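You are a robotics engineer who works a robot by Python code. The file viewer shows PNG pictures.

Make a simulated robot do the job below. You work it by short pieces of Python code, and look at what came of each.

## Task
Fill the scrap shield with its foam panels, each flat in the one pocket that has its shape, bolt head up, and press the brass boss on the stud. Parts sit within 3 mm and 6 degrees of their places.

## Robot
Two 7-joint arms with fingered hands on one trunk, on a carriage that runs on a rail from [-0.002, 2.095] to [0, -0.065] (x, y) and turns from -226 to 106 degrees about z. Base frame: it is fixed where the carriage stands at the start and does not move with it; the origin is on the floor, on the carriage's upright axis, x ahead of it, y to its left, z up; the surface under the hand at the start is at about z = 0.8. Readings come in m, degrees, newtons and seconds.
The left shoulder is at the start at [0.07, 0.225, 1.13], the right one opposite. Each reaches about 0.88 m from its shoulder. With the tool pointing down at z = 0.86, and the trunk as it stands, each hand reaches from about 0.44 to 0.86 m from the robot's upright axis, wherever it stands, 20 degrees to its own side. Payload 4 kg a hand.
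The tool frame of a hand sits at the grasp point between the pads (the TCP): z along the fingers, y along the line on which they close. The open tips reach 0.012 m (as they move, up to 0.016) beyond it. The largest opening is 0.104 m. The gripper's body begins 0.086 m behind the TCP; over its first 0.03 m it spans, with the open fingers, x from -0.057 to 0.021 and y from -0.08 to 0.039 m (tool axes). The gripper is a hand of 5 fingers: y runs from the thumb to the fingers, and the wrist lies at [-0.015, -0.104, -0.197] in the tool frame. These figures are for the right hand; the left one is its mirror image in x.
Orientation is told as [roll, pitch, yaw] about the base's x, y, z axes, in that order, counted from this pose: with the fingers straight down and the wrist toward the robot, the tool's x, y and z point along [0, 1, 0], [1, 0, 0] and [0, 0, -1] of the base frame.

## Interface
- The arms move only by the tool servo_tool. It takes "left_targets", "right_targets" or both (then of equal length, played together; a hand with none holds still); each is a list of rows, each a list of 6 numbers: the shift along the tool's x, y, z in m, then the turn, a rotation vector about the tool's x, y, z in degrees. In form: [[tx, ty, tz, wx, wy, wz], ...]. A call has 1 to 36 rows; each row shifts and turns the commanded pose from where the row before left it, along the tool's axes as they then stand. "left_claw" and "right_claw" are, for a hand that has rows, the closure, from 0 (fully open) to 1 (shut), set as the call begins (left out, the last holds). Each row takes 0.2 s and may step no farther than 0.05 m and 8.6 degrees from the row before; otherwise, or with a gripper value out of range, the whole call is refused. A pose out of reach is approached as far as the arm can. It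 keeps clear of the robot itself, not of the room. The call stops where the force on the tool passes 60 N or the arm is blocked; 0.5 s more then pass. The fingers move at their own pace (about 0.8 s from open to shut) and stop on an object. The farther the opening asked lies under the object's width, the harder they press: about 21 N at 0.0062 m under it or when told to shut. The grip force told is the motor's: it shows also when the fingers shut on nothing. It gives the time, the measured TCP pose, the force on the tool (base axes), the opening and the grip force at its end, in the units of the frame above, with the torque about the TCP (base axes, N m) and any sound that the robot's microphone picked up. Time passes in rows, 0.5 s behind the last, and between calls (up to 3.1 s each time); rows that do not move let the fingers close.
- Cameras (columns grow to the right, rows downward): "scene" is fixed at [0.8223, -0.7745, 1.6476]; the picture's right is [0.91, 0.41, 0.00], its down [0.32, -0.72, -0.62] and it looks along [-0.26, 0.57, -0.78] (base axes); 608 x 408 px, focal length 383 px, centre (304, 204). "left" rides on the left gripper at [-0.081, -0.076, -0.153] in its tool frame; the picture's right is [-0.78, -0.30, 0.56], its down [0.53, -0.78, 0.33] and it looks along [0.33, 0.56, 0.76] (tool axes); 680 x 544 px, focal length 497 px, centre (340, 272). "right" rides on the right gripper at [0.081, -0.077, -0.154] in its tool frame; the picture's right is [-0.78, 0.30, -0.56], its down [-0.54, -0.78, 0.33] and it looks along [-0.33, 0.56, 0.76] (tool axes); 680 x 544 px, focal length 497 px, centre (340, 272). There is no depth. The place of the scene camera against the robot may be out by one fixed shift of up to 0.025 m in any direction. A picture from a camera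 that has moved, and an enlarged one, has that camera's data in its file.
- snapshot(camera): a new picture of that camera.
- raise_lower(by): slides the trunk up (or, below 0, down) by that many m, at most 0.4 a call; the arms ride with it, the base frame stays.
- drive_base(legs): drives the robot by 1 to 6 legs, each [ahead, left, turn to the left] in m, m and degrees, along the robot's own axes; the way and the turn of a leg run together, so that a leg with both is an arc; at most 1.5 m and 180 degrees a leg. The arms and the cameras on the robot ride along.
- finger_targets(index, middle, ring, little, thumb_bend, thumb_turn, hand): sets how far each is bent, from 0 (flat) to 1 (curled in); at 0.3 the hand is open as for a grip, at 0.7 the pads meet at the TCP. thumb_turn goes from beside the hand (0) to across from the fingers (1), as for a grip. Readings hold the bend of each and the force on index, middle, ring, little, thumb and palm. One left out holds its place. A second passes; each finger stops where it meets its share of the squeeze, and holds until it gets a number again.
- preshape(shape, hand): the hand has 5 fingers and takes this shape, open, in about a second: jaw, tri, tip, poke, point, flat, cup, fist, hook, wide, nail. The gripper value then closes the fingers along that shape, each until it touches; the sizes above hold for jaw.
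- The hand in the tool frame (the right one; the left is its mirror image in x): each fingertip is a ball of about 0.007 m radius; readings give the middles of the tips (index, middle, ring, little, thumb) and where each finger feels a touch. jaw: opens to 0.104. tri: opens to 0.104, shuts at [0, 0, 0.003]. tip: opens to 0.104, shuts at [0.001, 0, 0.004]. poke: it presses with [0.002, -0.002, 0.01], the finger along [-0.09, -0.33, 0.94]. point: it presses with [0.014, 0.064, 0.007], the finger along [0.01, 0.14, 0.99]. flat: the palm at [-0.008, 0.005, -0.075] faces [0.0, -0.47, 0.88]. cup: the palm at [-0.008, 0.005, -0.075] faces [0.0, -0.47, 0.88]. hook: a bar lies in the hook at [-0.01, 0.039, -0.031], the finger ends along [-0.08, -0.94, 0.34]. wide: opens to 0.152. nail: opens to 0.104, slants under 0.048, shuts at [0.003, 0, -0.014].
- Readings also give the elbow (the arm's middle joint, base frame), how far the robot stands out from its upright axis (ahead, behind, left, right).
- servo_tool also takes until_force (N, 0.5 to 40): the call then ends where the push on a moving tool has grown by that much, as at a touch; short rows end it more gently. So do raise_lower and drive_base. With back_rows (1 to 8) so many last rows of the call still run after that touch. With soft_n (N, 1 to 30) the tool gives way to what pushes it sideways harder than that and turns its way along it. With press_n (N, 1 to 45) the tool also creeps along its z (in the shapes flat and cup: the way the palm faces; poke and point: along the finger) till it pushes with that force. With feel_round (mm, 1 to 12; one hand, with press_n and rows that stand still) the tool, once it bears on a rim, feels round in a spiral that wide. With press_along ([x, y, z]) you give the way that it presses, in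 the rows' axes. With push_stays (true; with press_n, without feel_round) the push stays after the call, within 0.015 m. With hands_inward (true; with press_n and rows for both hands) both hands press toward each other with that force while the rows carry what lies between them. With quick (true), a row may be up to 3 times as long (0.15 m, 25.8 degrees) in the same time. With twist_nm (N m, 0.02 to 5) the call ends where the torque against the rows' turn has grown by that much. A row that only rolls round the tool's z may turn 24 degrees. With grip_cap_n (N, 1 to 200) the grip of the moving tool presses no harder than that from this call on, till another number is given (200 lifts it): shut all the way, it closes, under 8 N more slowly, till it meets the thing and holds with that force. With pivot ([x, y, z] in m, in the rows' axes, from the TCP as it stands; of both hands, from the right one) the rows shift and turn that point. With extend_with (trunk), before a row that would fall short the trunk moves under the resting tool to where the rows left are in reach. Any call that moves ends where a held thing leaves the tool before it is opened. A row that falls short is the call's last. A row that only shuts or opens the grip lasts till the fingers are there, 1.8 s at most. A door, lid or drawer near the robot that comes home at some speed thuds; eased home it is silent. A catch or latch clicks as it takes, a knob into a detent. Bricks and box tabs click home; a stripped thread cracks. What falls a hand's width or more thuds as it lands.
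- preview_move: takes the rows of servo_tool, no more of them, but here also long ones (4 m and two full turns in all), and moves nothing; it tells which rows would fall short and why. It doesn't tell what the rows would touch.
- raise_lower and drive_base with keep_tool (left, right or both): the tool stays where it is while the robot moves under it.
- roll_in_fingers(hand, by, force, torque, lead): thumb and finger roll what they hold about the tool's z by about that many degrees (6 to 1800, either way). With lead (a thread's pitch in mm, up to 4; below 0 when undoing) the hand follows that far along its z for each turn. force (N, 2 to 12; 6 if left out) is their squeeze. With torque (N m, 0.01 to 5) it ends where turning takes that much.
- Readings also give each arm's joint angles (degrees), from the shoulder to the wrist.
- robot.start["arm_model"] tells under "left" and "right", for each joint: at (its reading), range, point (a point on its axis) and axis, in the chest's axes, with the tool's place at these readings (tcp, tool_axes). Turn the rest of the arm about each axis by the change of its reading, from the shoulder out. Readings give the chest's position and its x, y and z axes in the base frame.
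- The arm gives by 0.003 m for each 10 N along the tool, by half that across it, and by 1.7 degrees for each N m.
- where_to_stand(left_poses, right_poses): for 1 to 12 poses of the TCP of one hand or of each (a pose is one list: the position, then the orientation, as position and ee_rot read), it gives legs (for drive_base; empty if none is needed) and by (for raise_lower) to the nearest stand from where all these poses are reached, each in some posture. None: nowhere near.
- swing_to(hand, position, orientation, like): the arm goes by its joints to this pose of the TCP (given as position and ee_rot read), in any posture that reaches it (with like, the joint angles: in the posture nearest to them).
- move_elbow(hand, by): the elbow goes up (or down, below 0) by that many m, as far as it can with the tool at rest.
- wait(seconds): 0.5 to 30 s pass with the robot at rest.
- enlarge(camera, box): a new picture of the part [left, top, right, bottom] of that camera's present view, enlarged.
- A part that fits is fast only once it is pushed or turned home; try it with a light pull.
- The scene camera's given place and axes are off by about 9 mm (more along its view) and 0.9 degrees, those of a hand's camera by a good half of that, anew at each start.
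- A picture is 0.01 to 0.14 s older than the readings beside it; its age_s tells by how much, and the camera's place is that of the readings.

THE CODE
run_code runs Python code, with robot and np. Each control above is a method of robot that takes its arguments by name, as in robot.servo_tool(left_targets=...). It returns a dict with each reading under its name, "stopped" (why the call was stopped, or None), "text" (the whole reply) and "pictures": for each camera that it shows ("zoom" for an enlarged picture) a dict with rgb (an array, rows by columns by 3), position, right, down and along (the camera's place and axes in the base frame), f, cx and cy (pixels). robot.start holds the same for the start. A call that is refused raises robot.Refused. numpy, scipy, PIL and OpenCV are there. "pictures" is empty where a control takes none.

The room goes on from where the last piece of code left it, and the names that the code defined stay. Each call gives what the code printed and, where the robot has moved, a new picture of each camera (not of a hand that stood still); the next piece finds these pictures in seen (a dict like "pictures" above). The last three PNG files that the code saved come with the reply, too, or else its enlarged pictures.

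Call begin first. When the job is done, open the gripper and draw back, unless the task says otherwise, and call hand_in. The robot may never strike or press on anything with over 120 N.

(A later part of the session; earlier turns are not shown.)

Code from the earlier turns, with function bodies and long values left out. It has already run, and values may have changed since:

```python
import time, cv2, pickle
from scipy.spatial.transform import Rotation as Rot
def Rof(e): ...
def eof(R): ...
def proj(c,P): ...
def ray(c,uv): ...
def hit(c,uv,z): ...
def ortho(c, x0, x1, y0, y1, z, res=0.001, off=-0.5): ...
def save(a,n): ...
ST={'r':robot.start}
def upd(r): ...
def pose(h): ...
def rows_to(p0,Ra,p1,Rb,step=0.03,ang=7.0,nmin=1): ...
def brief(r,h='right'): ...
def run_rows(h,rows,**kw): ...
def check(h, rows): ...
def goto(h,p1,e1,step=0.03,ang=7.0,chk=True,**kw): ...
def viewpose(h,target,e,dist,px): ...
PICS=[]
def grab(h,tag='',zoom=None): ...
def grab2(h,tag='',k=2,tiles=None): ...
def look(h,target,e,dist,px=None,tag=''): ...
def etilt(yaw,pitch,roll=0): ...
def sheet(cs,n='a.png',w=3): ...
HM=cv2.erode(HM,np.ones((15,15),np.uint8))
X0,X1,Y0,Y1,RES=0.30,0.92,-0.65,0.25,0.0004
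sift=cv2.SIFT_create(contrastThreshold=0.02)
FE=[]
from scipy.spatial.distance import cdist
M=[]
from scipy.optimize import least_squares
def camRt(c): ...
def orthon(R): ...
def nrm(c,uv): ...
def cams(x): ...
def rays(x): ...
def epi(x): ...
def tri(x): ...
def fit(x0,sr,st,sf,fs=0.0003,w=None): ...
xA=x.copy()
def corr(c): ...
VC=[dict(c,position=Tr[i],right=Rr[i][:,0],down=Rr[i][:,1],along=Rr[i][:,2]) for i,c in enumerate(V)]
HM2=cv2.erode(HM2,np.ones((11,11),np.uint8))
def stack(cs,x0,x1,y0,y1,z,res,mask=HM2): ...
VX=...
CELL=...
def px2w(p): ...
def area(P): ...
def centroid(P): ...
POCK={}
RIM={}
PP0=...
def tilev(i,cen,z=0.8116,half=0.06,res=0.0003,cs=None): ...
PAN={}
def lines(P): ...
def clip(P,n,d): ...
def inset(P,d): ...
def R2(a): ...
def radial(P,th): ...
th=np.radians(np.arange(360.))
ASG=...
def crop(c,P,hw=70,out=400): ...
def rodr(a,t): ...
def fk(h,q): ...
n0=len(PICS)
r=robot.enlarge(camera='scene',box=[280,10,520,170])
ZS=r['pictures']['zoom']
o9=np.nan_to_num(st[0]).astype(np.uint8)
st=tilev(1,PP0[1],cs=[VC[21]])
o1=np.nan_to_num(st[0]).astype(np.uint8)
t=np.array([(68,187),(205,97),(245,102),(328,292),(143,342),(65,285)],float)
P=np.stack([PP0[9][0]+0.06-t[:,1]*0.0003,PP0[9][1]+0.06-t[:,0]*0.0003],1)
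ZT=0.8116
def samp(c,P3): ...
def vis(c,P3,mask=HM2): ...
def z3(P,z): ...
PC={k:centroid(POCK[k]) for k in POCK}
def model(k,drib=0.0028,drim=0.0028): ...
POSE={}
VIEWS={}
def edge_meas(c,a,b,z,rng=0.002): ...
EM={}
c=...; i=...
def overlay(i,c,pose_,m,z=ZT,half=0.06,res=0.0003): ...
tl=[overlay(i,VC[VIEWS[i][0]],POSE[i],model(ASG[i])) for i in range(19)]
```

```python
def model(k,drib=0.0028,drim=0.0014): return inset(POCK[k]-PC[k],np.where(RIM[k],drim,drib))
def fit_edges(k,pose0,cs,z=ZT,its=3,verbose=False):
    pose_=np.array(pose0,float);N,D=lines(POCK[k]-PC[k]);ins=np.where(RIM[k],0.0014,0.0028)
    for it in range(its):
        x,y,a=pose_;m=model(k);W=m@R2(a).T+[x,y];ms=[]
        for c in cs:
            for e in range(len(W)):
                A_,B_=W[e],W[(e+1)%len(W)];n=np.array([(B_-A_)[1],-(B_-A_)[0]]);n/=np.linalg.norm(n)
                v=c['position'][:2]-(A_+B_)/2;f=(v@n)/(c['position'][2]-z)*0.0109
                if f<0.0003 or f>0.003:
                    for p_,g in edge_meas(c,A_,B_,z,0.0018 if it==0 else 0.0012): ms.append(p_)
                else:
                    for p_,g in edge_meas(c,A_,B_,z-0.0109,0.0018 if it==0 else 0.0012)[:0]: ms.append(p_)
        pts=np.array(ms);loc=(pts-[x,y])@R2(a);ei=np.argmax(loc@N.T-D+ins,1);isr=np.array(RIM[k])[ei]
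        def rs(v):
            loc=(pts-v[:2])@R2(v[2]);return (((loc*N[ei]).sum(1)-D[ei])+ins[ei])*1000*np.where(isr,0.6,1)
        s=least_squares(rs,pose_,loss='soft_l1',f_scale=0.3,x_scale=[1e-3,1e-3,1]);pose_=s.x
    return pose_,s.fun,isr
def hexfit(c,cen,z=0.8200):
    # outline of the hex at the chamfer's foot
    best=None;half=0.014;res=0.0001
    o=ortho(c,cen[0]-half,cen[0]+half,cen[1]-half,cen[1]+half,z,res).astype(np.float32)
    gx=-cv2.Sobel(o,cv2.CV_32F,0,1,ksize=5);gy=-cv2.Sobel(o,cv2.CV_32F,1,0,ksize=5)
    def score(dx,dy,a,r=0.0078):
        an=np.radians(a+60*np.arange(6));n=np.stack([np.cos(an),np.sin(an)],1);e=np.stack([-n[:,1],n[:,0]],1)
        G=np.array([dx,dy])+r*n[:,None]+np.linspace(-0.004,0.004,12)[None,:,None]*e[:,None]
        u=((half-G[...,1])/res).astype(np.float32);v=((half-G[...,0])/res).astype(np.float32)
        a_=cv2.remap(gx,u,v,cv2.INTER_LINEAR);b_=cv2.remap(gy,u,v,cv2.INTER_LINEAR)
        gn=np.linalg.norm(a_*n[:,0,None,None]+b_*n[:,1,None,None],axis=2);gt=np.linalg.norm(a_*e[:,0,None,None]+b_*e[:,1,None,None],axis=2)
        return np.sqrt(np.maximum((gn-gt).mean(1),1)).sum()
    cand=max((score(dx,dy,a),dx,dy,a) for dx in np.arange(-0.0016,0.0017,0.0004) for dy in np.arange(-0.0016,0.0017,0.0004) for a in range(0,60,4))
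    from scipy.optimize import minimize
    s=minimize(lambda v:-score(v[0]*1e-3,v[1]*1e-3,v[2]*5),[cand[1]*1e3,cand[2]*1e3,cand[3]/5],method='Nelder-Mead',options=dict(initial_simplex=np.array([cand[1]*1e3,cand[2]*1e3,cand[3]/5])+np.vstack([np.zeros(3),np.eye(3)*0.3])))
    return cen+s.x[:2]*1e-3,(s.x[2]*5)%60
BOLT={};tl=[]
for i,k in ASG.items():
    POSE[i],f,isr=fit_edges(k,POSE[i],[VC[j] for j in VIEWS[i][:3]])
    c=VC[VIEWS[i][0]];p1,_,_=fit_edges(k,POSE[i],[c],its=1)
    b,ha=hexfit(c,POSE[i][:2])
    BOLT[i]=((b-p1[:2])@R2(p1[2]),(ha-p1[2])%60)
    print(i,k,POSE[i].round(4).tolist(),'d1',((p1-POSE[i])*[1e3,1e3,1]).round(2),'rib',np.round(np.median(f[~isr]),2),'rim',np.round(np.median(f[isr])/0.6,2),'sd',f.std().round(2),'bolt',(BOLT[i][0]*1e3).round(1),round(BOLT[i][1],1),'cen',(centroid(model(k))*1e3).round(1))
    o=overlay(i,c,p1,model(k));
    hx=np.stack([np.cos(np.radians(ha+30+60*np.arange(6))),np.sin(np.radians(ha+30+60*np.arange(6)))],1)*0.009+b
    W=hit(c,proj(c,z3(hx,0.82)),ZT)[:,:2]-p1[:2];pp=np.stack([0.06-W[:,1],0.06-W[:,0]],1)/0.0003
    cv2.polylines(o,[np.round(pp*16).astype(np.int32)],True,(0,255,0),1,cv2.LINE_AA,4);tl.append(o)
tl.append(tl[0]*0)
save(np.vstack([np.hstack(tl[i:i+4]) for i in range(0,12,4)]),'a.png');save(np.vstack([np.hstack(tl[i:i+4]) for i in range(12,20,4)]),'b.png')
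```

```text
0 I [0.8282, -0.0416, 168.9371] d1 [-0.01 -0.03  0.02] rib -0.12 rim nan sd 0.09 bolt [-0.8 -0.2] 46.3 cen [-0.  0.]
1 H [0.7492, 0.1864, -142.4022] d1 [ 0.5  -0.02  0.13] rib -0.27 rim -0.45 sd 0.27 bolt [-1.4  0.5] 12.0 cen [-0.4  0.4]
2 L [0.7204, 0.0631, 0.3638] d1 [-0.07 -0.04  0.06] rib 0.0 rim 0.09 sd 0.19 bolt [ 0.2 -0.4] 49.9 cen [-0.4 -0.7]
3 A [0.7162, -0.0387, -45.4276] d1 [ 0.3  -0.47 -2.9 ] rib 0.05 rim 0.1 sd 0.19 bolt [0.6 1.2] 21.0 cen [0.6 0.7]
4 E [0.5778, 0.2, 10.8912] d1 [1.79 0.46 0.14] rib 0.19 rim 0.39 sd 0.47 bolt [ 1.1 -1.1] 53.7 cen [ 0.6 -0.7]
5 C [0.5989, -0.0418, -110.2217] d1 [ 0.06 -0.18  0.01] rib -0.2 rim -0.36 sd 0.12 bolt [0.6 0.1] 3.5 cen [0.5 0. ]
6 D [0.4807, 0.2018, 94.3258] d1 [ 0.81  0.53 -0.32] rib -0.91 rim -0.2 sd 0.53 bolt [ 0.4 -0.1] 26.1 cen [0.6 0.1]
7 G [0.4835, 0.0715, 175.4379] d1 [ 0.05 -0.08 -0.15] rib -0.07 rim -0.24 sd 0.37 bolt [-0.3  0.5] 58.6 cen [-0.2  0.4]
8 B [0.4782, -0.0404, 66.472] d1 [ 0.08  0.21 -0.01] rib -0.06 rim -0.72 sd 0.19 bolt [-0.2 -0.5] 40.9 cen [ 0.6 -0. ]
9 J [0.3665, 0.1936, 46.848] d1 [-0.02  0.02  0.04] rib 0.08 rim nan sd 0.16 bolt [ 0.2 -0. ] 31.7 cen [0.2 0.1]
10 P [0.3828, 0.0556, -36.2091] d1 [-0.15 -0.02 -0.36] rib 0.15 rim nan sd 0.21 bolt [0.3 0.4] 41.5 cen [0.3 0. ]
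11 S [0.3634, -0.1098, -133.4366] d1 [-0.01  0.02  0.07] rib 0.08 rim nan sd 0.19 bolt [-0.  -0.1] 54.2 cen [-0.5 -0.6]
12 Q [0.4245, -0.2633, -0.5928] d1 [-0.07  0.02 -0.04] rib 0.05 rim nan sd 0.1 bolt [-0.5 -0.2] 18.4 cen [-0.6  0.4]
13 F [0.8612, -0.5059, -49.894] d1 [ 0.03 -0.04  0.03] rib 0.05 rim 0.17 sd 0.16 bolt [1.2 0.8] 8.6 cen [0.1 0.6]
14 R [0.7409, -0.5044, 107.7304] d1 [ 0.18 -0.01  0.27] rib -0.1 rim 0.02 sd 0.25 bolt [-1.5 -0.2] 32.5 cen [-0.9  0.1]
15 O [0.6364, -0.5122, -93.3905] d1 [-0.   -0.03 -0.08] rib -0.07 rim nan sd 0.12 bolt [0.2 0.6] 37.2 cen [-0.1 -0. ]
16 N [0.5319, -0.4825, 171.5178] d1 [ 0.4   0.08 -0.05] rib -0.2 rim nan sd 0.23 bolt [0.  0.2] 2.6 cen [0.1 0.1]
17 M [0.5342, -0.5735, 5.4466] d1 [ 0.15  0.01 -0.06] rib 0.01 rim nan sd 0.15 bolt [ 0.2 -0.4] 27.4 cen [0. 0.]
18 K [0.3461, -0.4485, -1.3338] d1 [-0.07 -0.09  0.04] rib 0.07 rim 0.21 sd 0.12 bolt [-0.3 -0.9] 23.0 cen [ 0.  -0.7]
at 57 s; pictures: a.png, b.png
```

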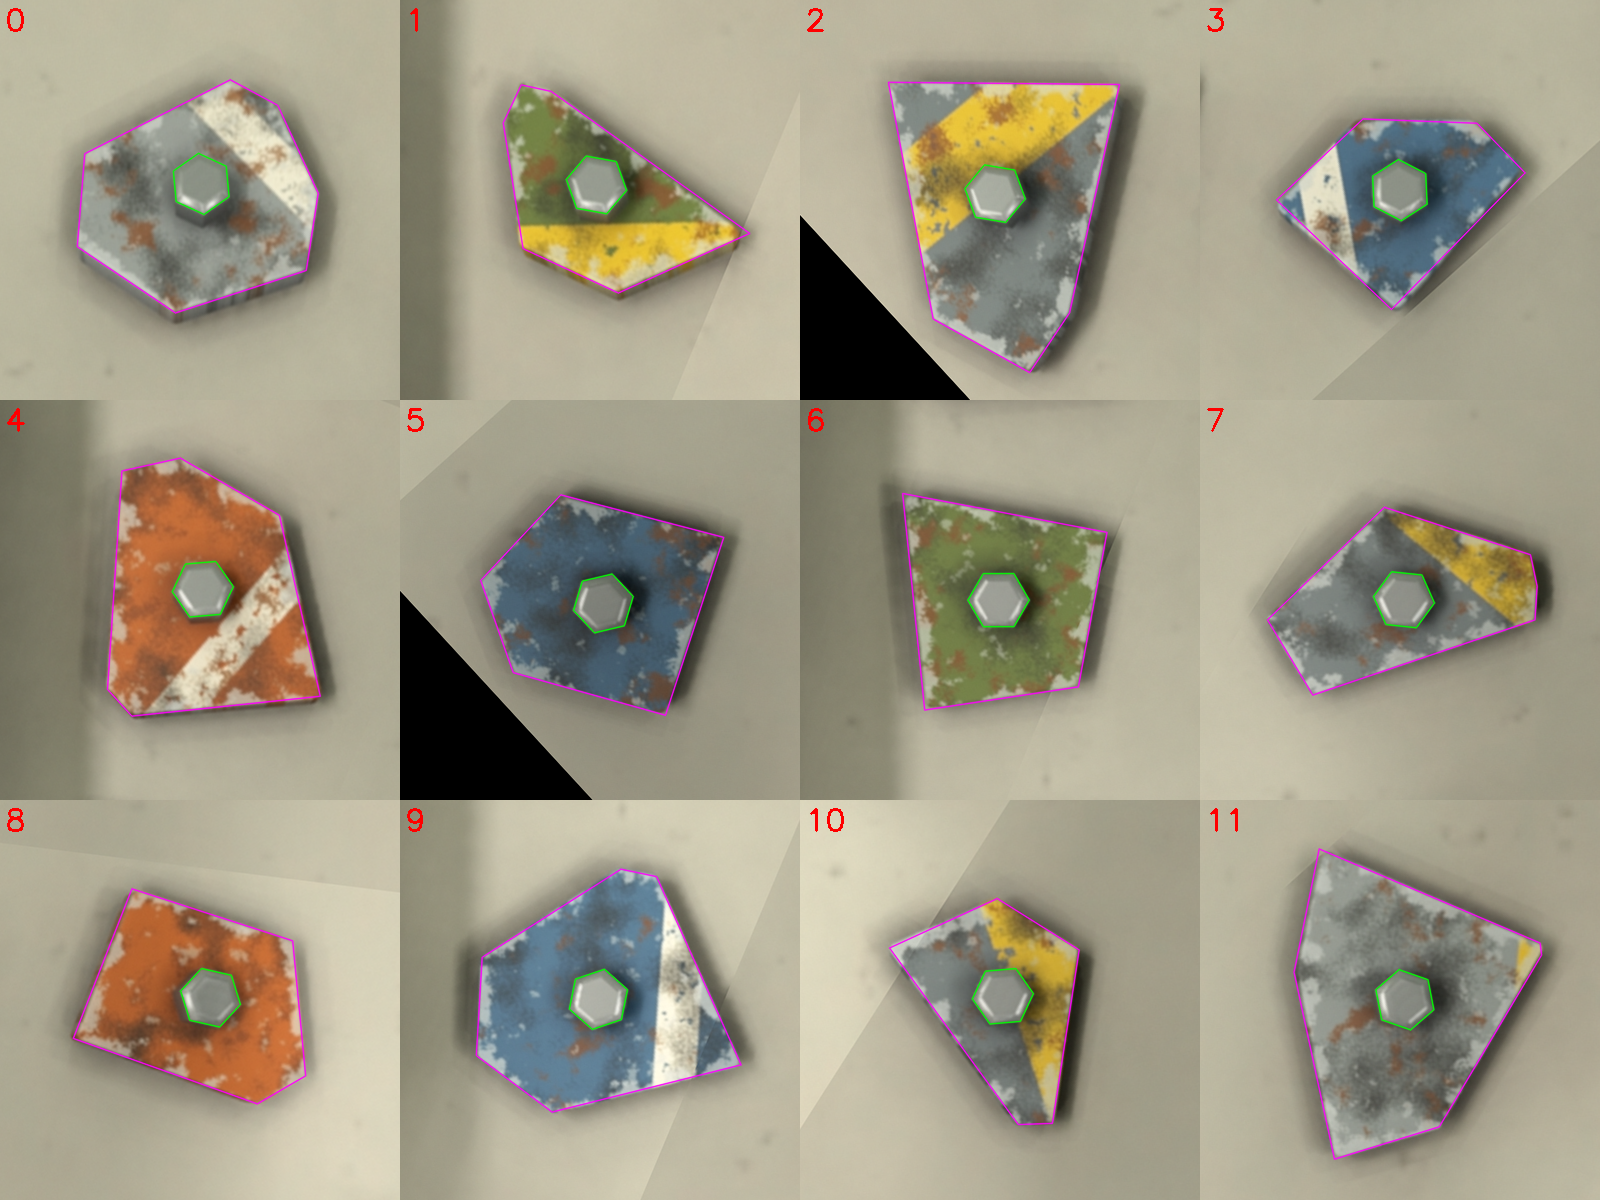

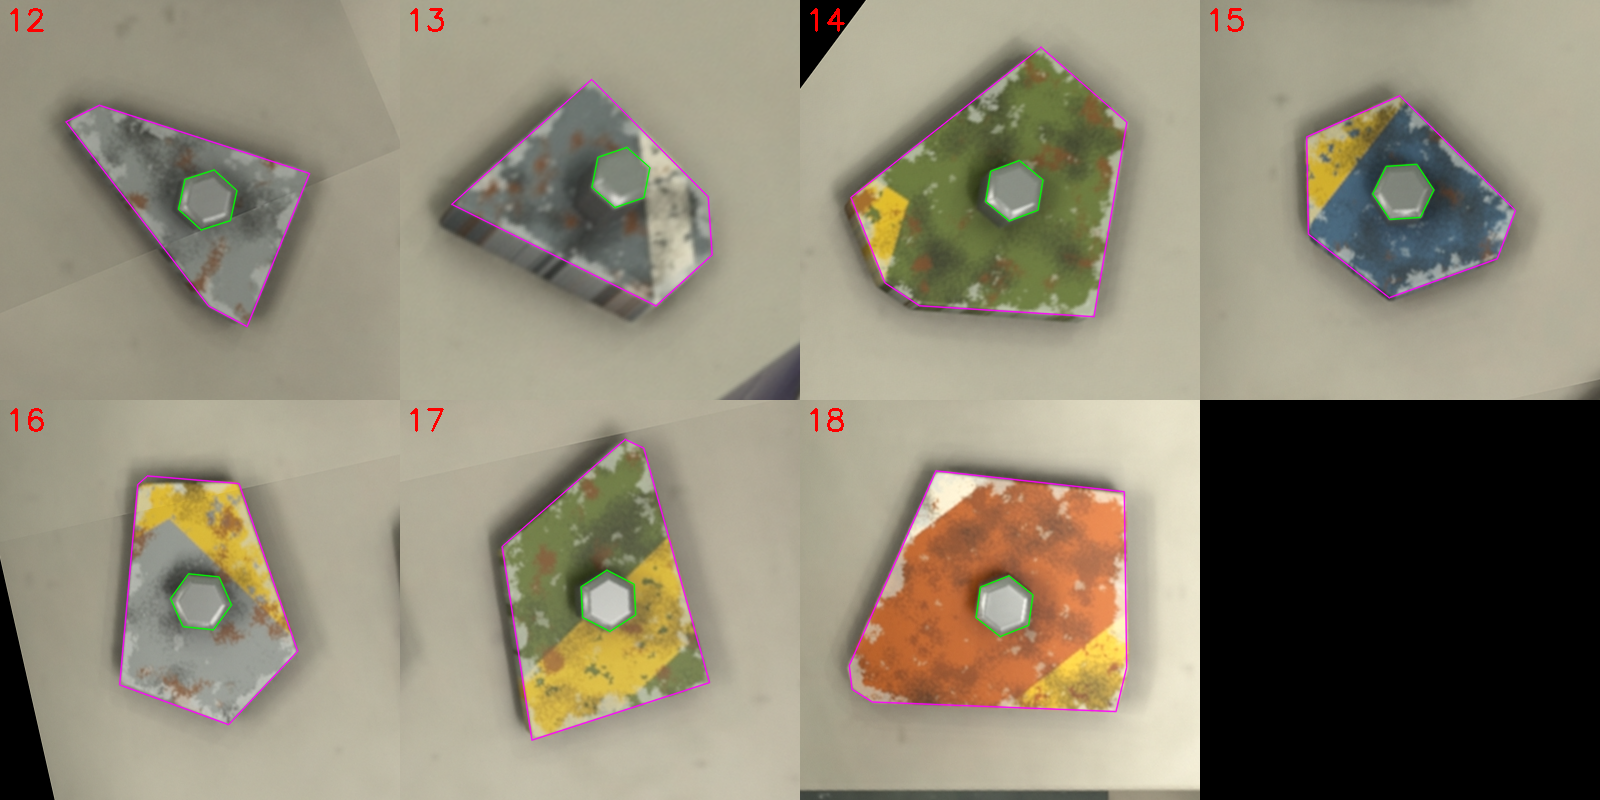

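```python
r=goto('right',[0.55,-0.1,1.03],[0,0,18]);r=goto('right',[0.4245,-0.263,0.90],[0,0,18]);brief(r)
Z=[[0,0,0,0,0,0]]
def claw(v,n=1,**kw): return upd(robot.servo_tool(right_targets=Z*n,right_claw=v,**kw))
ims=[]
for sh in('tip','nail'):
    upd(robot.preshape(shape=sh,hand='right'))
    for v in(0.5,0.6,0.7,0.75,0.8,0.85,0.9):
        r=claw(v,3);ft=r['right_fingertips'];print(sh,v,r['right_opening'],ft[0],ft[4],ft[1],r['right_bend'])
        if v in(0.7,0.85): ims.append(robot.snapshot(camera='right')['pictures']['right']['rgb'])
save(np.vstack([np.hstack(ims[:2]),np.hstack(ims[2:])]),'a.png')
```

```text
t 61.7 stop None right [0.423, -0.2659, 0.9021] [-0.1, 0.0, 18.0] F [-0.3, 0.2, -0.4] open 0.0982 grip 0.0
tip 0.5 0.0513 [-0.0003, 0.0335, 0.0041] [0.0, -0.0337, 0.0027] [-0.0087, -0.0037, -0.0475] [0.5, 0.93, 0.95, 0.96, 0.5, 1.0]
tip 0.6 0.0393 [0.0003, 0.0273, 0.0042] [0.0005, -0.0279, 0.0028] [-0.0087, -0.0037, -0.0475] [0.54, 0.93, 0.95, 0.96, 0.55, 1.0]
tip 0.7 0.0318 [-0.0003, 0.0213, 0.0043] [-0.0003, -0.0229, 0.0037] [-0.0087, -0.0037, -0.0475] [0.58, 0.93, 0.95, 0.96, 0.58, 1.0]
tip 0.75 0.0275 [0.0, 0.019, 0.0037] [-0.0002, -0.0212, 0.0029] [-0.0087, -0.0037, -0.0475] [0.6, 0.93, 0.95, 0.96, 0.6, 1.0]
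tip 0.8 0.0201 [-0.0006, 0.0169, 0.0042] [-0.0003, -0.0184, 0.0027] [-0.008, -0.0039, -0.0466] [0.61, 0.93, 0.95, 0.96, 0.62, 1.0]
tip 0.85 0.0153 [-0.0004, 0.0138, 0.0048] [0.0003, -0.0161, 0.0036] [-0.008, -0.0039, -0.0466] [0.63, 0.93, 0.95, 0.96, 0.63, 1.0]
tip 0.9 0.0091 [0.0006, 0.0121, 0.0036] [-0.0004, -0.0135, 0.0029] [-0.008, -0.0039, -0.0466] [0.65, 0.93, 0.95, 0.96, 0.66, 1.0]
nail 0.5 0.052 [0.0004, 0.0309, -0.011] [0.0016, -0.032, -0.0111] [-0.0096, -0.0038, -0.0467] [0.58, 0.93, 0.96, 0.96, 0.38, 1.0]
nail 0.6 0.0413 [0.0004, 0.0283, -0.0131] [0.0004, -0.0292, -0.0137] [-0.0096, -0.0038, -0.0467] [0.63, 0.93, 0.95, 0.96, 0.42, 1.0]
nail 0.7 0.0312 [0.0019, 0.0215, -0.014] [0.0018, -0.025, -0.0153] [-0.0096, -0.0038, -0.0467] [0.7, 0.93, 0.95, 0.96, 0.5, 1.0]
nail 0.75 0.0247 [0.0023, 0.0201, -0.0145] [0.0015, -0.0193, -0.0147] [-0.0096, -0.0038, -0.0467] [0.71, 0.93, 0.95, 0.96, 0.5, 1.0]
nail 0.8 0.0214 [0.003, 0.0184, -0.0133] [0.0019, -0.0179, -0.0149] [-0.0096, -0.0038, -0.0467] [0.72, 0.93, 0.95, 0.96, 0.5, 1.0]
nail 0.85 0.0157 [0.0026, 0.015, -0.014] [0.0022, -0.0153, -0.0142] [-0.0096, -0.0038, -0.0467] [0.73, 0.93, 0.95, 0.96, 0.5, 1.0]
nail 0.9 0.0099 [0.0038, 0.0126, -0.0122] [0.0026, -0.013, -0.0153] [-0.0096, -0.0038, -0.0467] [0.74, 0.93, 0.95, 0.96, 0.5, 1.0]
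at 81 s; pictures: scene, right, a.png
```

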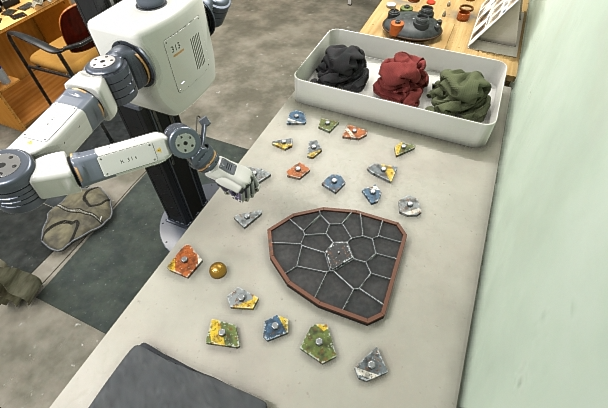

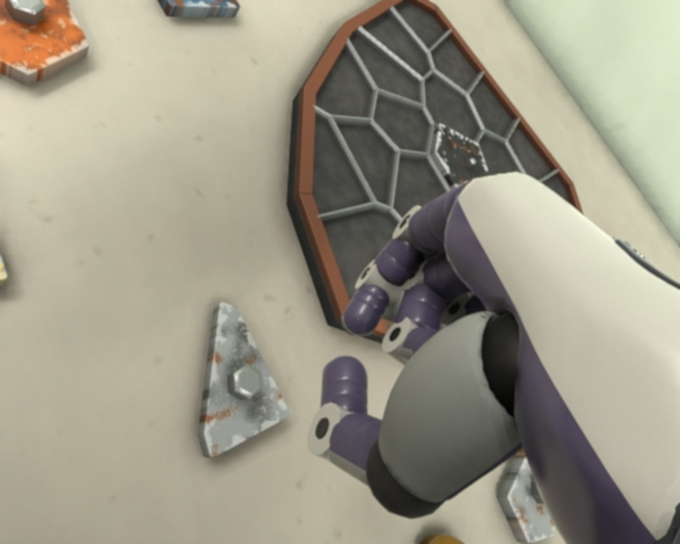

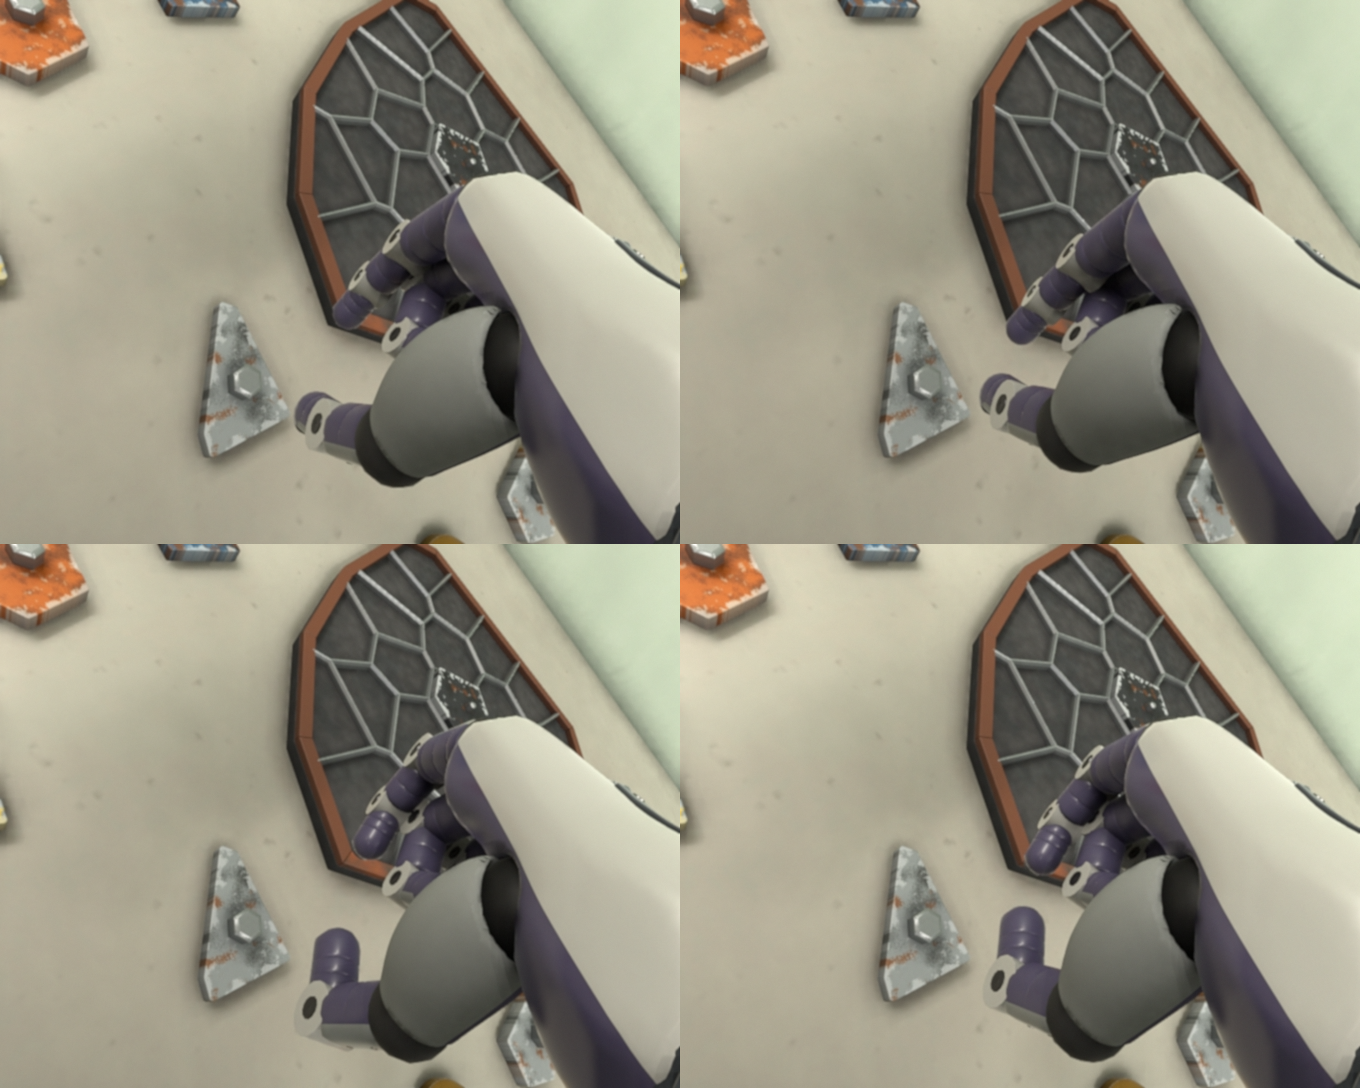

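```python
upd(robot.preshape(shape='tip',hand='right'));claw(0.85,2)
def settle(p,e,tol=0.0004,atol=0.25,n=3,**kw):
    Rb=Rof(e) if np.shape(e)==(3,) else e
    for k in range(n):
        p0,Ra=pose('right')
        if np.linalg.norm(p0-p)<tol and np.degrees(Rot.from_matrix(Ra.T@Rb).magnitude())<atol: break
        goto('right',p,Rb,step=0.01,ang=3,chk=False,**kw)
    return ST['r']
goto('right',[0.42,-0.35,0.86],[0,0,18]);brief(ST['r'])
settle([0.42,-0.35,0.822],[0,0,18]);brief(ST['r'])
r=upd(robot.servo_tool(right_targets=[[0,0,0.001,0,0,0]]*16,until_force=2));print(r['text'])
r=upd(robot.wait(seconds=1));brief(r);print(r['right_fingertips'],r['right_finger forces'])
for k in range(4):
    r=upd(robot.servo_tool(right_targets=[[0,0,-0.0005,0,0,0]]+Z*3));brief(r);print(r['right_finger forces'])
goto('right',[0.42,-0.35,0.86],[0,0,18]);
```

```text
t 85.5 stop None right [0.4225, -0.3505, 0.8598] [0.0, 0.2, 17.8] F [-1.0, 0.0, -0.2] open 0.0153 grip 0.1
t 87.6 stop None right [0.4196, -0.348, 0.8218] [-0.1, -0.3, 18.4] F [0.0, -0.4, -0.3] open 0.0153 grip 0.1
time: 90.5
left_position: [0.4996, 0.5501, 1.1688]
left_ee_rot: [0.0, -34.8, 19.8]
left_ft_force: [-0.1, 0.1, 0.5]
left_torque: [0.03, -0.04, 0.01]
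left_opening: 0.1039
left_grip_force: 0.0
left_shape: jaw
left_bend: [0.3, 0.3, 0.3, 0.3, 0.3, 0.97]
left_finger forces: [0.1, 0.1, 0.0, 0.1, 0.0, 0.1]
left_fingertips: [[-0.0059, 0.0582, 0.0031], [0.0118, 0.058, 0.0044], [0.0276, 0.0599, 0.0], [0.0433, 0.0574, -0.0188], [0.0002, -0.0587, 0.0017]]
left_joint angles: [57.3, 107.4, -39.1, 115.3, 59.5, -45.7, 49.2]
left_elbow: [0.0048, 0.5532, 1.1957]
right_position: [0.4188, -0.3496, 0.8126]
right_ee_rot: [-0.1, -0.3, 18.3]
right_ft_force: [-0.2, -0.4, 0.1]
right_torque: [0.01, -0.01, 0.0]
right_opening: 0.0154
right_grip_force: 0.0
right_shape: tip
right_bend: [0.64, 0.93, 0.95, 0.96, 0.64, 1.0]
right_finger forces: [0.0, 0.1, 0.1, 0.0, 0.2, 0.1]
right_fingertips: [[0.0007, 0.0146, 0.0042], [-0.0096, -0.0038, -0.0467], [-0.0251, -0.0074, -0.0558], [-0.0377, -0.0074, -0.0616], [-0.0001, -0.016, 0.0033]]
right_joint angles: [78.7, 91.8, -104.1, 127.1, 53.9, -35.9, 32.7]
right_elbow: [0.0784, -0.5637, 1.1235]
right joints allow a turn about the tool's z of: [130.0, -200.0]
trunk travel left (down, up): [-0.627, 0.313]
robot x, y, heading: [0.0004, -0.002, 0.3]
stands out: [0.561, 0.228, 2.315, 0.633]
chest position: [-0.0001, 0.001, 1.1306]
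chest axes: [[1.0, 0.0, 0.0001], [0.0, 1.0, 0.0], [-0.0001, 0.0, 1.0]]
stopped in row 12 (right hand): the force on the tool changed by as much as was asked; the commanded pose now lies on the row's line, as far along as the tool got
t 91.5 stop None right [0.4189, -0.3497, 0.8126] [-0.1, -0.3, 18.3] F [-0.2, 0.3, 0.1] open 0.0154 grip 0.0
[[0.0007, 0.0146, 0.0042], [-0.0096, -0.0038, -0.0467], [-0.0251, -0.0074, -0.0558], [-0.0377, -0.0074, -0.0616], [-0.0001, -0.016, 0.0033]] [0.0, 0.1, 0.0, 0.0, 0.4, 0.0]
t 92.4 stop None right [0.4189, -0.3496, 0.8126] [-0.1, -0.3, 18.3] F [0.2, -0.6, -0.7] open 0.0154 grip 0.0
[0.1, 0.0, 0.0, 0.0, 0.4, 0.0]
t 93.3 stop None right [0.4195, -0.3489, 0.8129] [-0.1, -0.3, 18.3] F [-0.2, 0.7, -0.5] open 0.0154 grip 0.0
[0.0, 0.1, 0.0, 0.0, 0.1, 0.0]
t 94.2 stop None right [0.4185, -0.3479, 0.8129] [-0.1, -0.3, 18.3] F [-0.2, 1.0, -0.4] open 0.0154 grip 0.1
[0.0, 0.1, 0.0, 0.0, 0.0, 0.1]
t 95.1 stop None right [0.4186, -0.3478, 0.8129] [-0.1, -0.3, 18.3] F [0.7, -0.3, -0.3] open 0.0154 grip 0.1
[0.0, 0.1, 0.0, 0.0, 0.1, 0.0]
at 96 s; pictures: scene, right
```

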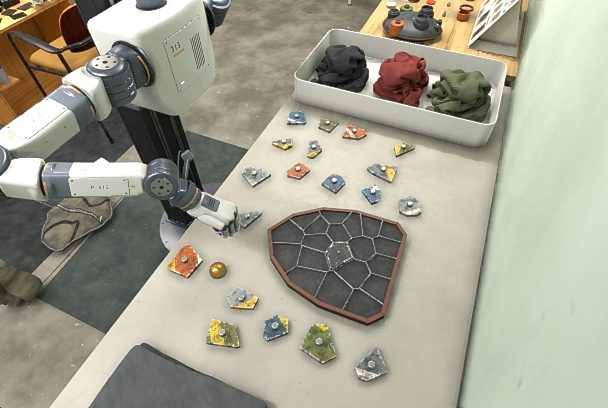

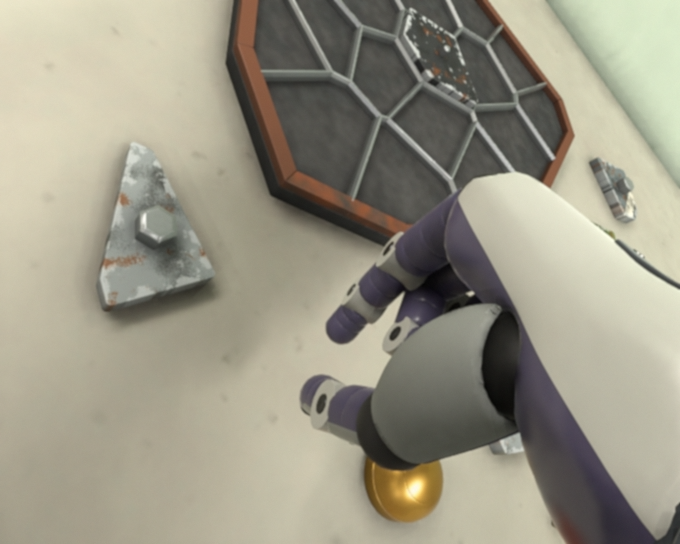

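```python
def err(p,Rb):
    p0,Ra=pose('right');return np.array(p)-p0,np.degrees(Rot.from_matrix(Rb@Ra.T).as_rotvec())
def wrow(dp,dr=(0,0,0)):
    R=pose('right')[1];return [float(v) for v in list(R.T@np.array(dp))+list(R.T@np.array(dr,float))]
tp=np.array([0.4245,-0.263,0.845]);tR=Rof([0,0,18])
goto('right',tp+[0,0,0.02],tR);goto('right',tp,tR,step=0.005)
up=np.array([0,0,0.005])
for k in range(5):
    dp,dr=err(tp,tR);print('A',(dp*1e3).round(1),dr.round(2),ST['r']['chest position'])
    upd(robot.servo_tool(right_targets=[wrow(up+dp/2,dr/2)]*2+[wrow(-up)]*2+Z))
for k in range(6):
    dp,dr=err(tp,tR);print('B',(dp*1e3).round(1),dr.round(2))
    upd(robot.servo_tool(right_targets=[wrow(dp*0.7,dr*0.7)]+Z*2))
for k in range(3):
    upd(robot.wait(seconds=1));dp,dr=err(tp,tR);print('W',(dp*1e3).round(1),dr.round(2))
for k in range(5):
    upd(robot.servo_tool(right_targets=[wrow([0,0,-0.002])]+Z));dp,dr=err(tp,tR);print('D',(dp*1e3).round(1),dr.round(2))
```

```text
A [-1.1 -2.2  2.4] [0.25 0.19 0.1 ] [0.0002, 0.0011, 1.1306]
A [-0.2  1.6 -0.1] [0.19 0.06 0.1 ] [-0.0001, 0.001, 1.1306]
A [-0.6 -1.2  1.2] [-0.29 -0.41  0.1 ] [0.0, 0.001, 1.1306]
A [ 1.2  0.3 -2.2] [ 0.19  0.06 -0.3 ] [-0.0001, 0.001, 1.1306]
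A [-0.2  0.1  0.2] [ 0.03 -0.1   0.1 ] [0.0003, -0.0009, 1.1331]
B [0.3 0.3 0.3] [-0.06  0.19  0.2 ]
B [-0.1 -0.9  1.1] [-0.06  0.19  0.2 ]
B [ 0.9 -0.8  0.9] [ 0.06 -0.19 -0.4 ]
B [-0.1  0.1  0.3] [ 0.16 -0.16 -0.4 ]
B [-2.1  0.4  0.1] [-0.12  0.38  0.2 ]
B [ 1.  0. -1.] [-0.35 -0.22  0.  ]
W [ 0.4 -0.6 -0.1] [ 0.03 -0.1   0.  ]
W [ 0.5 -0.6 -0.1] [ 0.13 -0.06 -0.  ]
W [ 0.4 -0.6 -0.1] [ 0.13 -0.06 -0.  ]
D [ 0.5 -0.4  0.8] [ 0.13 -0.06 -0.  ]
D [-0.5 -0.4  2.7] [ 0.13 -0.06 -0.  ]
D [-0.7 -0.4  4.9] [ 0.03 -0.1   0.  ]
D [ 0.1 -0.5  7.7] [ 0.06 -0.19 -0.  ]
D [1.4 0.4 9.9] [ 0.13 -0.06 -0.  ]
at 115 s; pictures: scene, right
```

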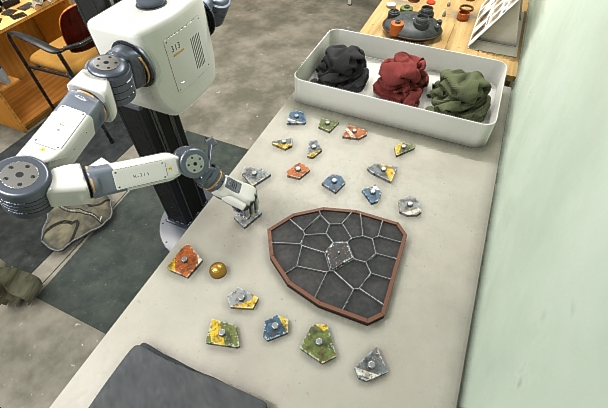

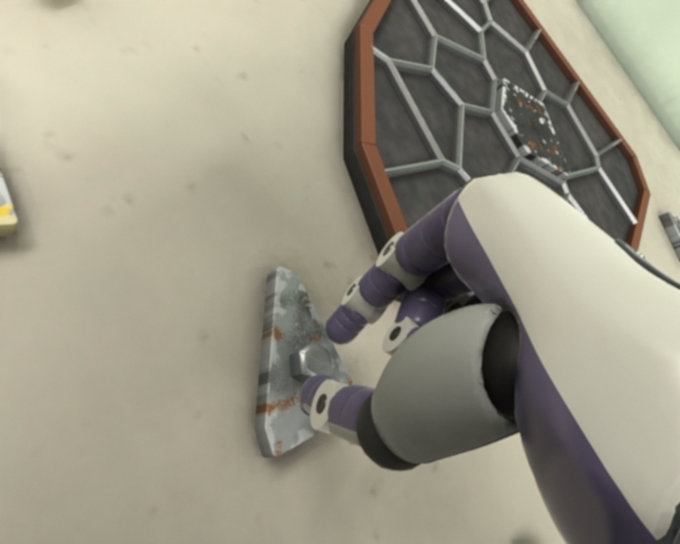

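```python
goto('right',[0.4245,-0.263,0.87],tR)
V=[c for c in PICS if c['rgb'].shape[0]==1088];print(len(V))
for c in V[len(FE):]:
    o=ortho(c,X0,X1,Y0,Y1,0.81,RES)
    m=ortho(dict(c,rgb=HM),X0,X1,Y0,Y1,0.81,RES);m=cv2.erode((m>250).astype(np.uint8)*255,np.ones((9,9),np.uint8))
    k,d=sift.detectAndCompute(cv2.cvtColor(o,cv2.COLOR_RGB2GRAY),m)
    pt=np.array([q.pt for q in k]);P=np.stack([X1-pt[:,1]*RES,Y1-pt[:,0]*RES,np.full(len(pt),0.81)],1)
    FE.append(dict(P=P,uv=proj(c,P),d=d,ang=np.array([q.angle for q in k]),sz=np.array([q.size for q in k])))
for j in range(18,len(V)):
    for i in range(j):
        a,b=FE[i],FE[j]
        D=cdist(a['d'],b['d']);G=cdist(a['P'],b['P'])
        da=np.abs((a['ang'][:,None]-b['ang'][None]+180)%360-180)
        D2=np.where((G<0.025)&(da<20),D,1e4)
        for ia in range(len(D2)):
            o=np.argpartition(D2[ia],2)[:2];o=o[np.argsort(D2[ia,o])]
            if D2[ia,o[0]]<200 and D2[ia,o[0]]<0.7*D2[ia,o[1]] and a['sz'][ia]<25 and np.argmin(D2[:,o[0]])==ia: M.append((i,j,ia,o[0]))
Mi=np.array(M)
CR=np.array([orthon(camRt(c)[0]) for c in V]);CT=np.array([c['position'] for c in V])
NA=np.array([nrm(V[i],FE[i]['uv'][a]) for i,j,a,b in M]);NB=np.array([nrm(V[j],FE[j]['uv'][b]) for i,j,a,b in M])
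x=np.concatenate([xA,np.zeros(24)])
s=fit(x,np.radians(0.1),0.0005,1e-5,0.001);s=fit(s.x,np.radians(0.1),0.0005,1e-5,0.0001);x=s.x;print(np.degrees(x[:3]),x[3:8],np.median(np.abs(epi(x))))
pv=x[8:].reshape(-1,6);np.set_printoptions(suppress=True,linewidth=160)
print(np.hstack([np.degrees(pv[:,:3]),pv[:,3:]*1e3]).round(2));xC=x.copy()
P=tri(x);ok=np.abs(epi(x))<0.0002
for i in range(19):
    m=ok&(np.linalg.norm(P[:,:2]-POSE[i][:2],axis=1)<0.04);print(i,m.sum(),np.median(P[m,2]).round(5),end='; ')
```

```text
22
[-0.32011578 -0.05385684 -0.07337276] [ 1.22633154e-03  6.24077476e-04 -6.94363406e-03  6.86024540e-08
  8.14741287e-08] 4.388791089899842e-05
[[ 0.01 -0.    0.11  0.79 -0.02 -0.23]
 [-0.09 -0.06 -0.   -0.66 -0.18  0.55]
 [ 0.02 -0.   -0.08  0.31  0.25  0.06]
 [-0.06  0.02 -0.05 -0.19 -0.12 -0.05]
 [-0.02 -0.01  0.02 -0.07 -0.31  0.04]
 [ 0.03 -0.01  0.01 -0.43  0.27  0.5 ]
 [-0.03  0.   -0.04 -0.4  -0.33 -0.26]
 [ 0.02 -0.08 -0.08  0.19 -0.14 -0.15]
 [ 0.01 -0.01  0.27  0.29  0.26  0.14]
 [ 0.03 -0.02  0.02  0.25  0.34 -0.05]
 [-0.    0.06  0.    0.57 -0.07 -0.34]
 [ 0.05  0.08  0.01 -0.49  0.38 -0.58]
 [-0.01 -0.01 -0.06 -0.57  0.78  0.24]
 [-0.02 -0.07 -0.02  0.72 -0.72 -0.12]
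 [ 0.02 -0.01 -0.04  0.33  0.44  0.37]
 [ 0.01 -0.   -0.03 -0.15 -0.32  0.95]
 [-0.02  0.    0.03  0.02 -0.28 -0.49]
 [ 0.01 -0.03 -0.04 -0.13 -0.31  0.62]
 [ 0.01  0.07  0.03  0.25  0.37  0.12]
 [-0.01  0.06 -0.06 -0.88 -0.55 -0.17]
 [-0.04 -0.07 -0.07  0.15  0.08 -0.43]
 [-0.03  0.01  0.03  0.12  0.17 -0.73]]
0 92 0.81163; 1 598 0.81152; 2 1107 0.81159; 3 241 0.81153; 4 1599 0.81148; 5 557 0.81158; 6 719 0.81146; 7 1947 0.81156; 8 737 0.81162; 9 322 0.81153; 10 1072 0.81158; 11 174 0.81168; 12 71 0.81145; 13 180 0.8115; 14 812 0.81147; 15 687 0.81149; 16 746 0.81146; 17 1307 0.81146; 18 135 0.81145;
at 116 s; pictures: scene, right
```

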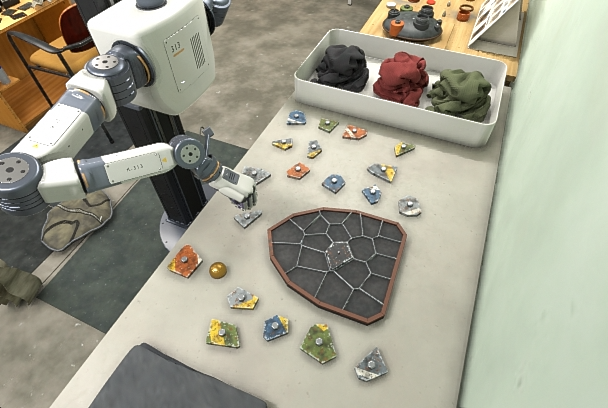

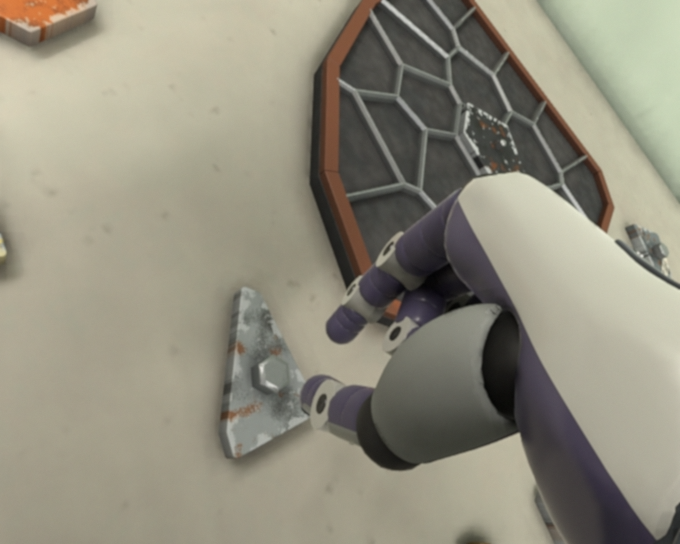

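```python
CAL=dict(dR=Rot.from_rotvec(xC[:3]).as_matrix(),dt=xC[3:6].copy())
Rr,Tr=cams(xC)
VC=[dict(c,position=Tr[i],right=Rr[i][:,0],down=Rr[i][:,1],along=Rr[i][:,2]) for i,c in enumerate(V)]
ZT=0.8115
ta,a,tb,b=rays(xC);cosang=(a*b).sum(1)/np.linalg.norm(a,axis=1)/np.linalg.norm(b,axis=1);ok2=ok&(cosang<np.cos(np.radians(14)))
m=ok2&(np.linalg.norm(P[:,:2]-[0.704,-0.28],axis=1)<0.035)&(P[:,2]>0.822);ZP=float(np.median(P[m,2]));print('plate',ZP)
# rib ridge height by sharpness, and rib line refinement
RIBS=set()
for k,v in CELL.items():
    n=v.split()
    for a_,b_ in zip(n,n[1:]+n[:1]):
        isr=lambda q:len(q)>1 and q not in('aa','bb')
        if not(isr(a_) and isr(b_)): RIBS.add(tuple(sorted((a_,b_))))
RIBS=sorted(RIBS);VW={k:px2w(v) for k,v in VX.items()}
def ridge(c,A_,B_,z,rng=0.002):
    e=B_-A_;L=np.linalg.norm(e);e=e/L;n=np.array([e[1],-e[0]]);ds=np.arange(-rng,rng+1e-9,0.00005);out=[]
    for t0,t1 in((0.003,L/2),(L/2,L-0.003)):
        ts=np.linspace(t0,t1,30);G=A_+ts[:,None,None]*e+ds[None,:,None]*n
        if not vis(c,z3(G[[0,-1],len(ds)//2],z)): continue
        g=samp(c,z3(G,z)).mean(2).mean(0);out.append((A_+ts.mean()*e+ds[np.argmax(g)]*n,n))
    return out
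obs=[]
for (a_,b_) in RIBS:
    if np.linalg.norm(VW[a_]-VW[b_])<0.012: continue
    for j in range(6):
        for p_,n_ in ridge(VC[j],VW[a_],VW[b_],0.8193): obs.append((a_,b_,j,p_))
names=sorted({n for r_ in RIBS for n in r_});ix={n:i for i,n in enumerate(names)};V0=np.array([VW[n] for n in names])
ia=np.array([ix[o[0]] for o in obs]);ib=np.array([ix[o[1]] for o in obs]);pp=np.array([o[3] for o in obs]);cp=np.array([VC[o[2]]['position'] for o in obs])
def rs(v):
    W=V0+v[1:].reshape(-1,2)*1e-3;z=0.8193+v[0]*1e-3;q=pp+(cp[:,:2]-pp)*((z-0.8193)/(cp[:,2]-0.8193))[:,None]
    e=W[ib]-W[ia];e/=np.linalg.norm(e,axis=1,keepdims=True);d=q-W[ia]
    return np.concatenate([(d[:,0]*e[:,1]-d[:,1]*e[:,0])*1e3,v[1:]*0.3])
s=least_squares(rs,np.zeros(1+2*len(names)),loss='soft_l1',f_scale=0.2);ZR=0.8193+s.x[0]*1e-3;dv=s.x[1:].reshape(-1,2)
print('rib z',ZR,'res',s.fun[:len(obs)].std(),'shift mean',dv.mean(0),'max',np.abs(dv-dv.mean(0)).max())
for n in VW: VW[n]=VW[n]+(dv[ix[n]] if n in ix else dv.mean(0))*1e-3
for k,v in CELL.items():
    Pk=np.array([VW[n] for n in v.split()]);POCK[k]=Pk if area(Pk)>0 else Pk[::-1]
    PC[k]=centroid(POCK[k])
for i,k in ASG.items():
    old=POSE[i].copy();POSE[i],f,isr=fit_edges(k,POSE[i],[VC[j] for j in VIEWS[i][:3]])
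    c=VC[VIEWS[i][0]];b,ha=hexfit(c,POSE[i][:2]);BOLT[i]=((b-POSE[i][:2])@R2(POSE[i][2]),(ha-POSE[i][2])%60)
    print(i,k,POSE[i].round(4).tolist(),((POSE[i]-old)*[1e3,1e3,1]).round(2),len(f),'sd',f.std().round(2),'bolt-cen',((BOLT[i][0]-centroid(model(k)))*1e3).round(1),round(BOLT[i][1],1))
tl=[overlay(i,VC[VIEWS[i][0]],POSE[i],model(ASG[i])) for i in(1,3,4,6,7,8,11,12)]
save(np.vstack([np.hstack(tl[i:i+4]) for i in range(0,8,4)]),'a.png');print(cv2.__version__)
```

```text
plate 0.8245277087791321
rib z 0.819308536072362 res 0.26467704207770243 shift mean [0.08575786 0.30419231] max 2.3312500782777406
0 I [0.8283, -0.0414, 169.2296] [0.07 0.24 0.29] 9 sd 0.32 bolt-cen [-0.6  0.1] 46.1
1 H [0.7493, 0.1865, -142.8823] [ 0.02  0.08 -0.48] 25 sd 0.15 bolt-cen [-0.9  0.1] 12.5
2 L [0.7203, 0.0631, 0.346] [-0.06 -0.01 -0.02] 23 sd 0.1 bolt-cen [0.7 0.3] 49.6
3 A [0.7163, -0.0386, -45.2819] [0.03 0.1  0.15] 15 sd 0.16 bolt-cen [0.6 0.3] 17.4
4 E [0.578, 0.1995, 10.6163] [ 0.14 -0.56 -0.27] 20 sd 0.12 bolt-cen [ 0.6 -0.2] 53.8
5 C [0.5989, -0.0416, -110.1534] [0.03 0.16 0.07] 20 sd 0.19 bolt-cen [0.2 0.4] 3.6
6 D [0.4799, 0.2014, 94.1891] [-0.83 -0.39 -0.14] 22 sd 0.31 bolt-cen [-0.  -0.5] 26.2
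7 G [0.4836, 0.0717, 175.1207] [ 0.04  0.2  -0.32] 23 sd 0.14 bolt-cen [-0.2  0.2] 58.8
8 B [0.4781, -0.0404, 66.5243] [-0.06  0.02  0.05] 16 sd 0.21 bolt-cen [-0.4 -0.5] 40.9
9 J [0.3658, 0.194, 47.4459] [-0.65  0.43  0.6 ] 10 sd 0.27 bolt-cen [ 0.2 -0.3] 31.1
10 P [0.3828, 0.056, -36.2285] [ 0.08  0.38 -0.02] 16 sd 0.11 bolt-cen [0.1 0. ] 41.3
11 S [0.3634, -0.1094, -133.4438] [ 0.01  0.41 -0.01] 7 sd 0.24 bolt-cen [0.5 0.6] 54.6
12 Q [0.4245, -0.263, -0.5849] [-0.04  0.25  0.01] 6 sd 0.07 bolt-cen [ 0.5 -0.4] 19.6
13 F [0.8607, -0.5058, -50.1896] [-0.44  0.13 -0.3 ] 27 sd 0.2 bolt-cen [1.1 0.5] 8.9
14 R [0.7406, -0.5041, 107.8046] [-0.25  0.3   0.07] 22 sd 0.23 bolt-cen [-0.8 -0.5] 32.6
15 O [0.6363, -0.512, -92.6281] [-0.07  0.25  0.76] 15 sd 0.16 bolt-cen [0.3 0.6] 36.4
16 N [0.5314, -0.4825, 171.3794] [-0.47  0.04 -0.14] 15 sd 0.47 bolt-cen [-0.9 -0.2] 2.6
17 M [0.5341, -0.5732, 5.4277] [-0.05  0.32 -0.02] 19 sd 0.14 bolt-cen [ 0.4 -0.5] 28.1
18 K [0.3463, -0.4483, -0.9925] [0.27 0.13 0.34] 18 sd 0.04 bolt-cen [-0.4 -0.2] 22.6
4.12.0
at 116 s; pictures: a.png
```

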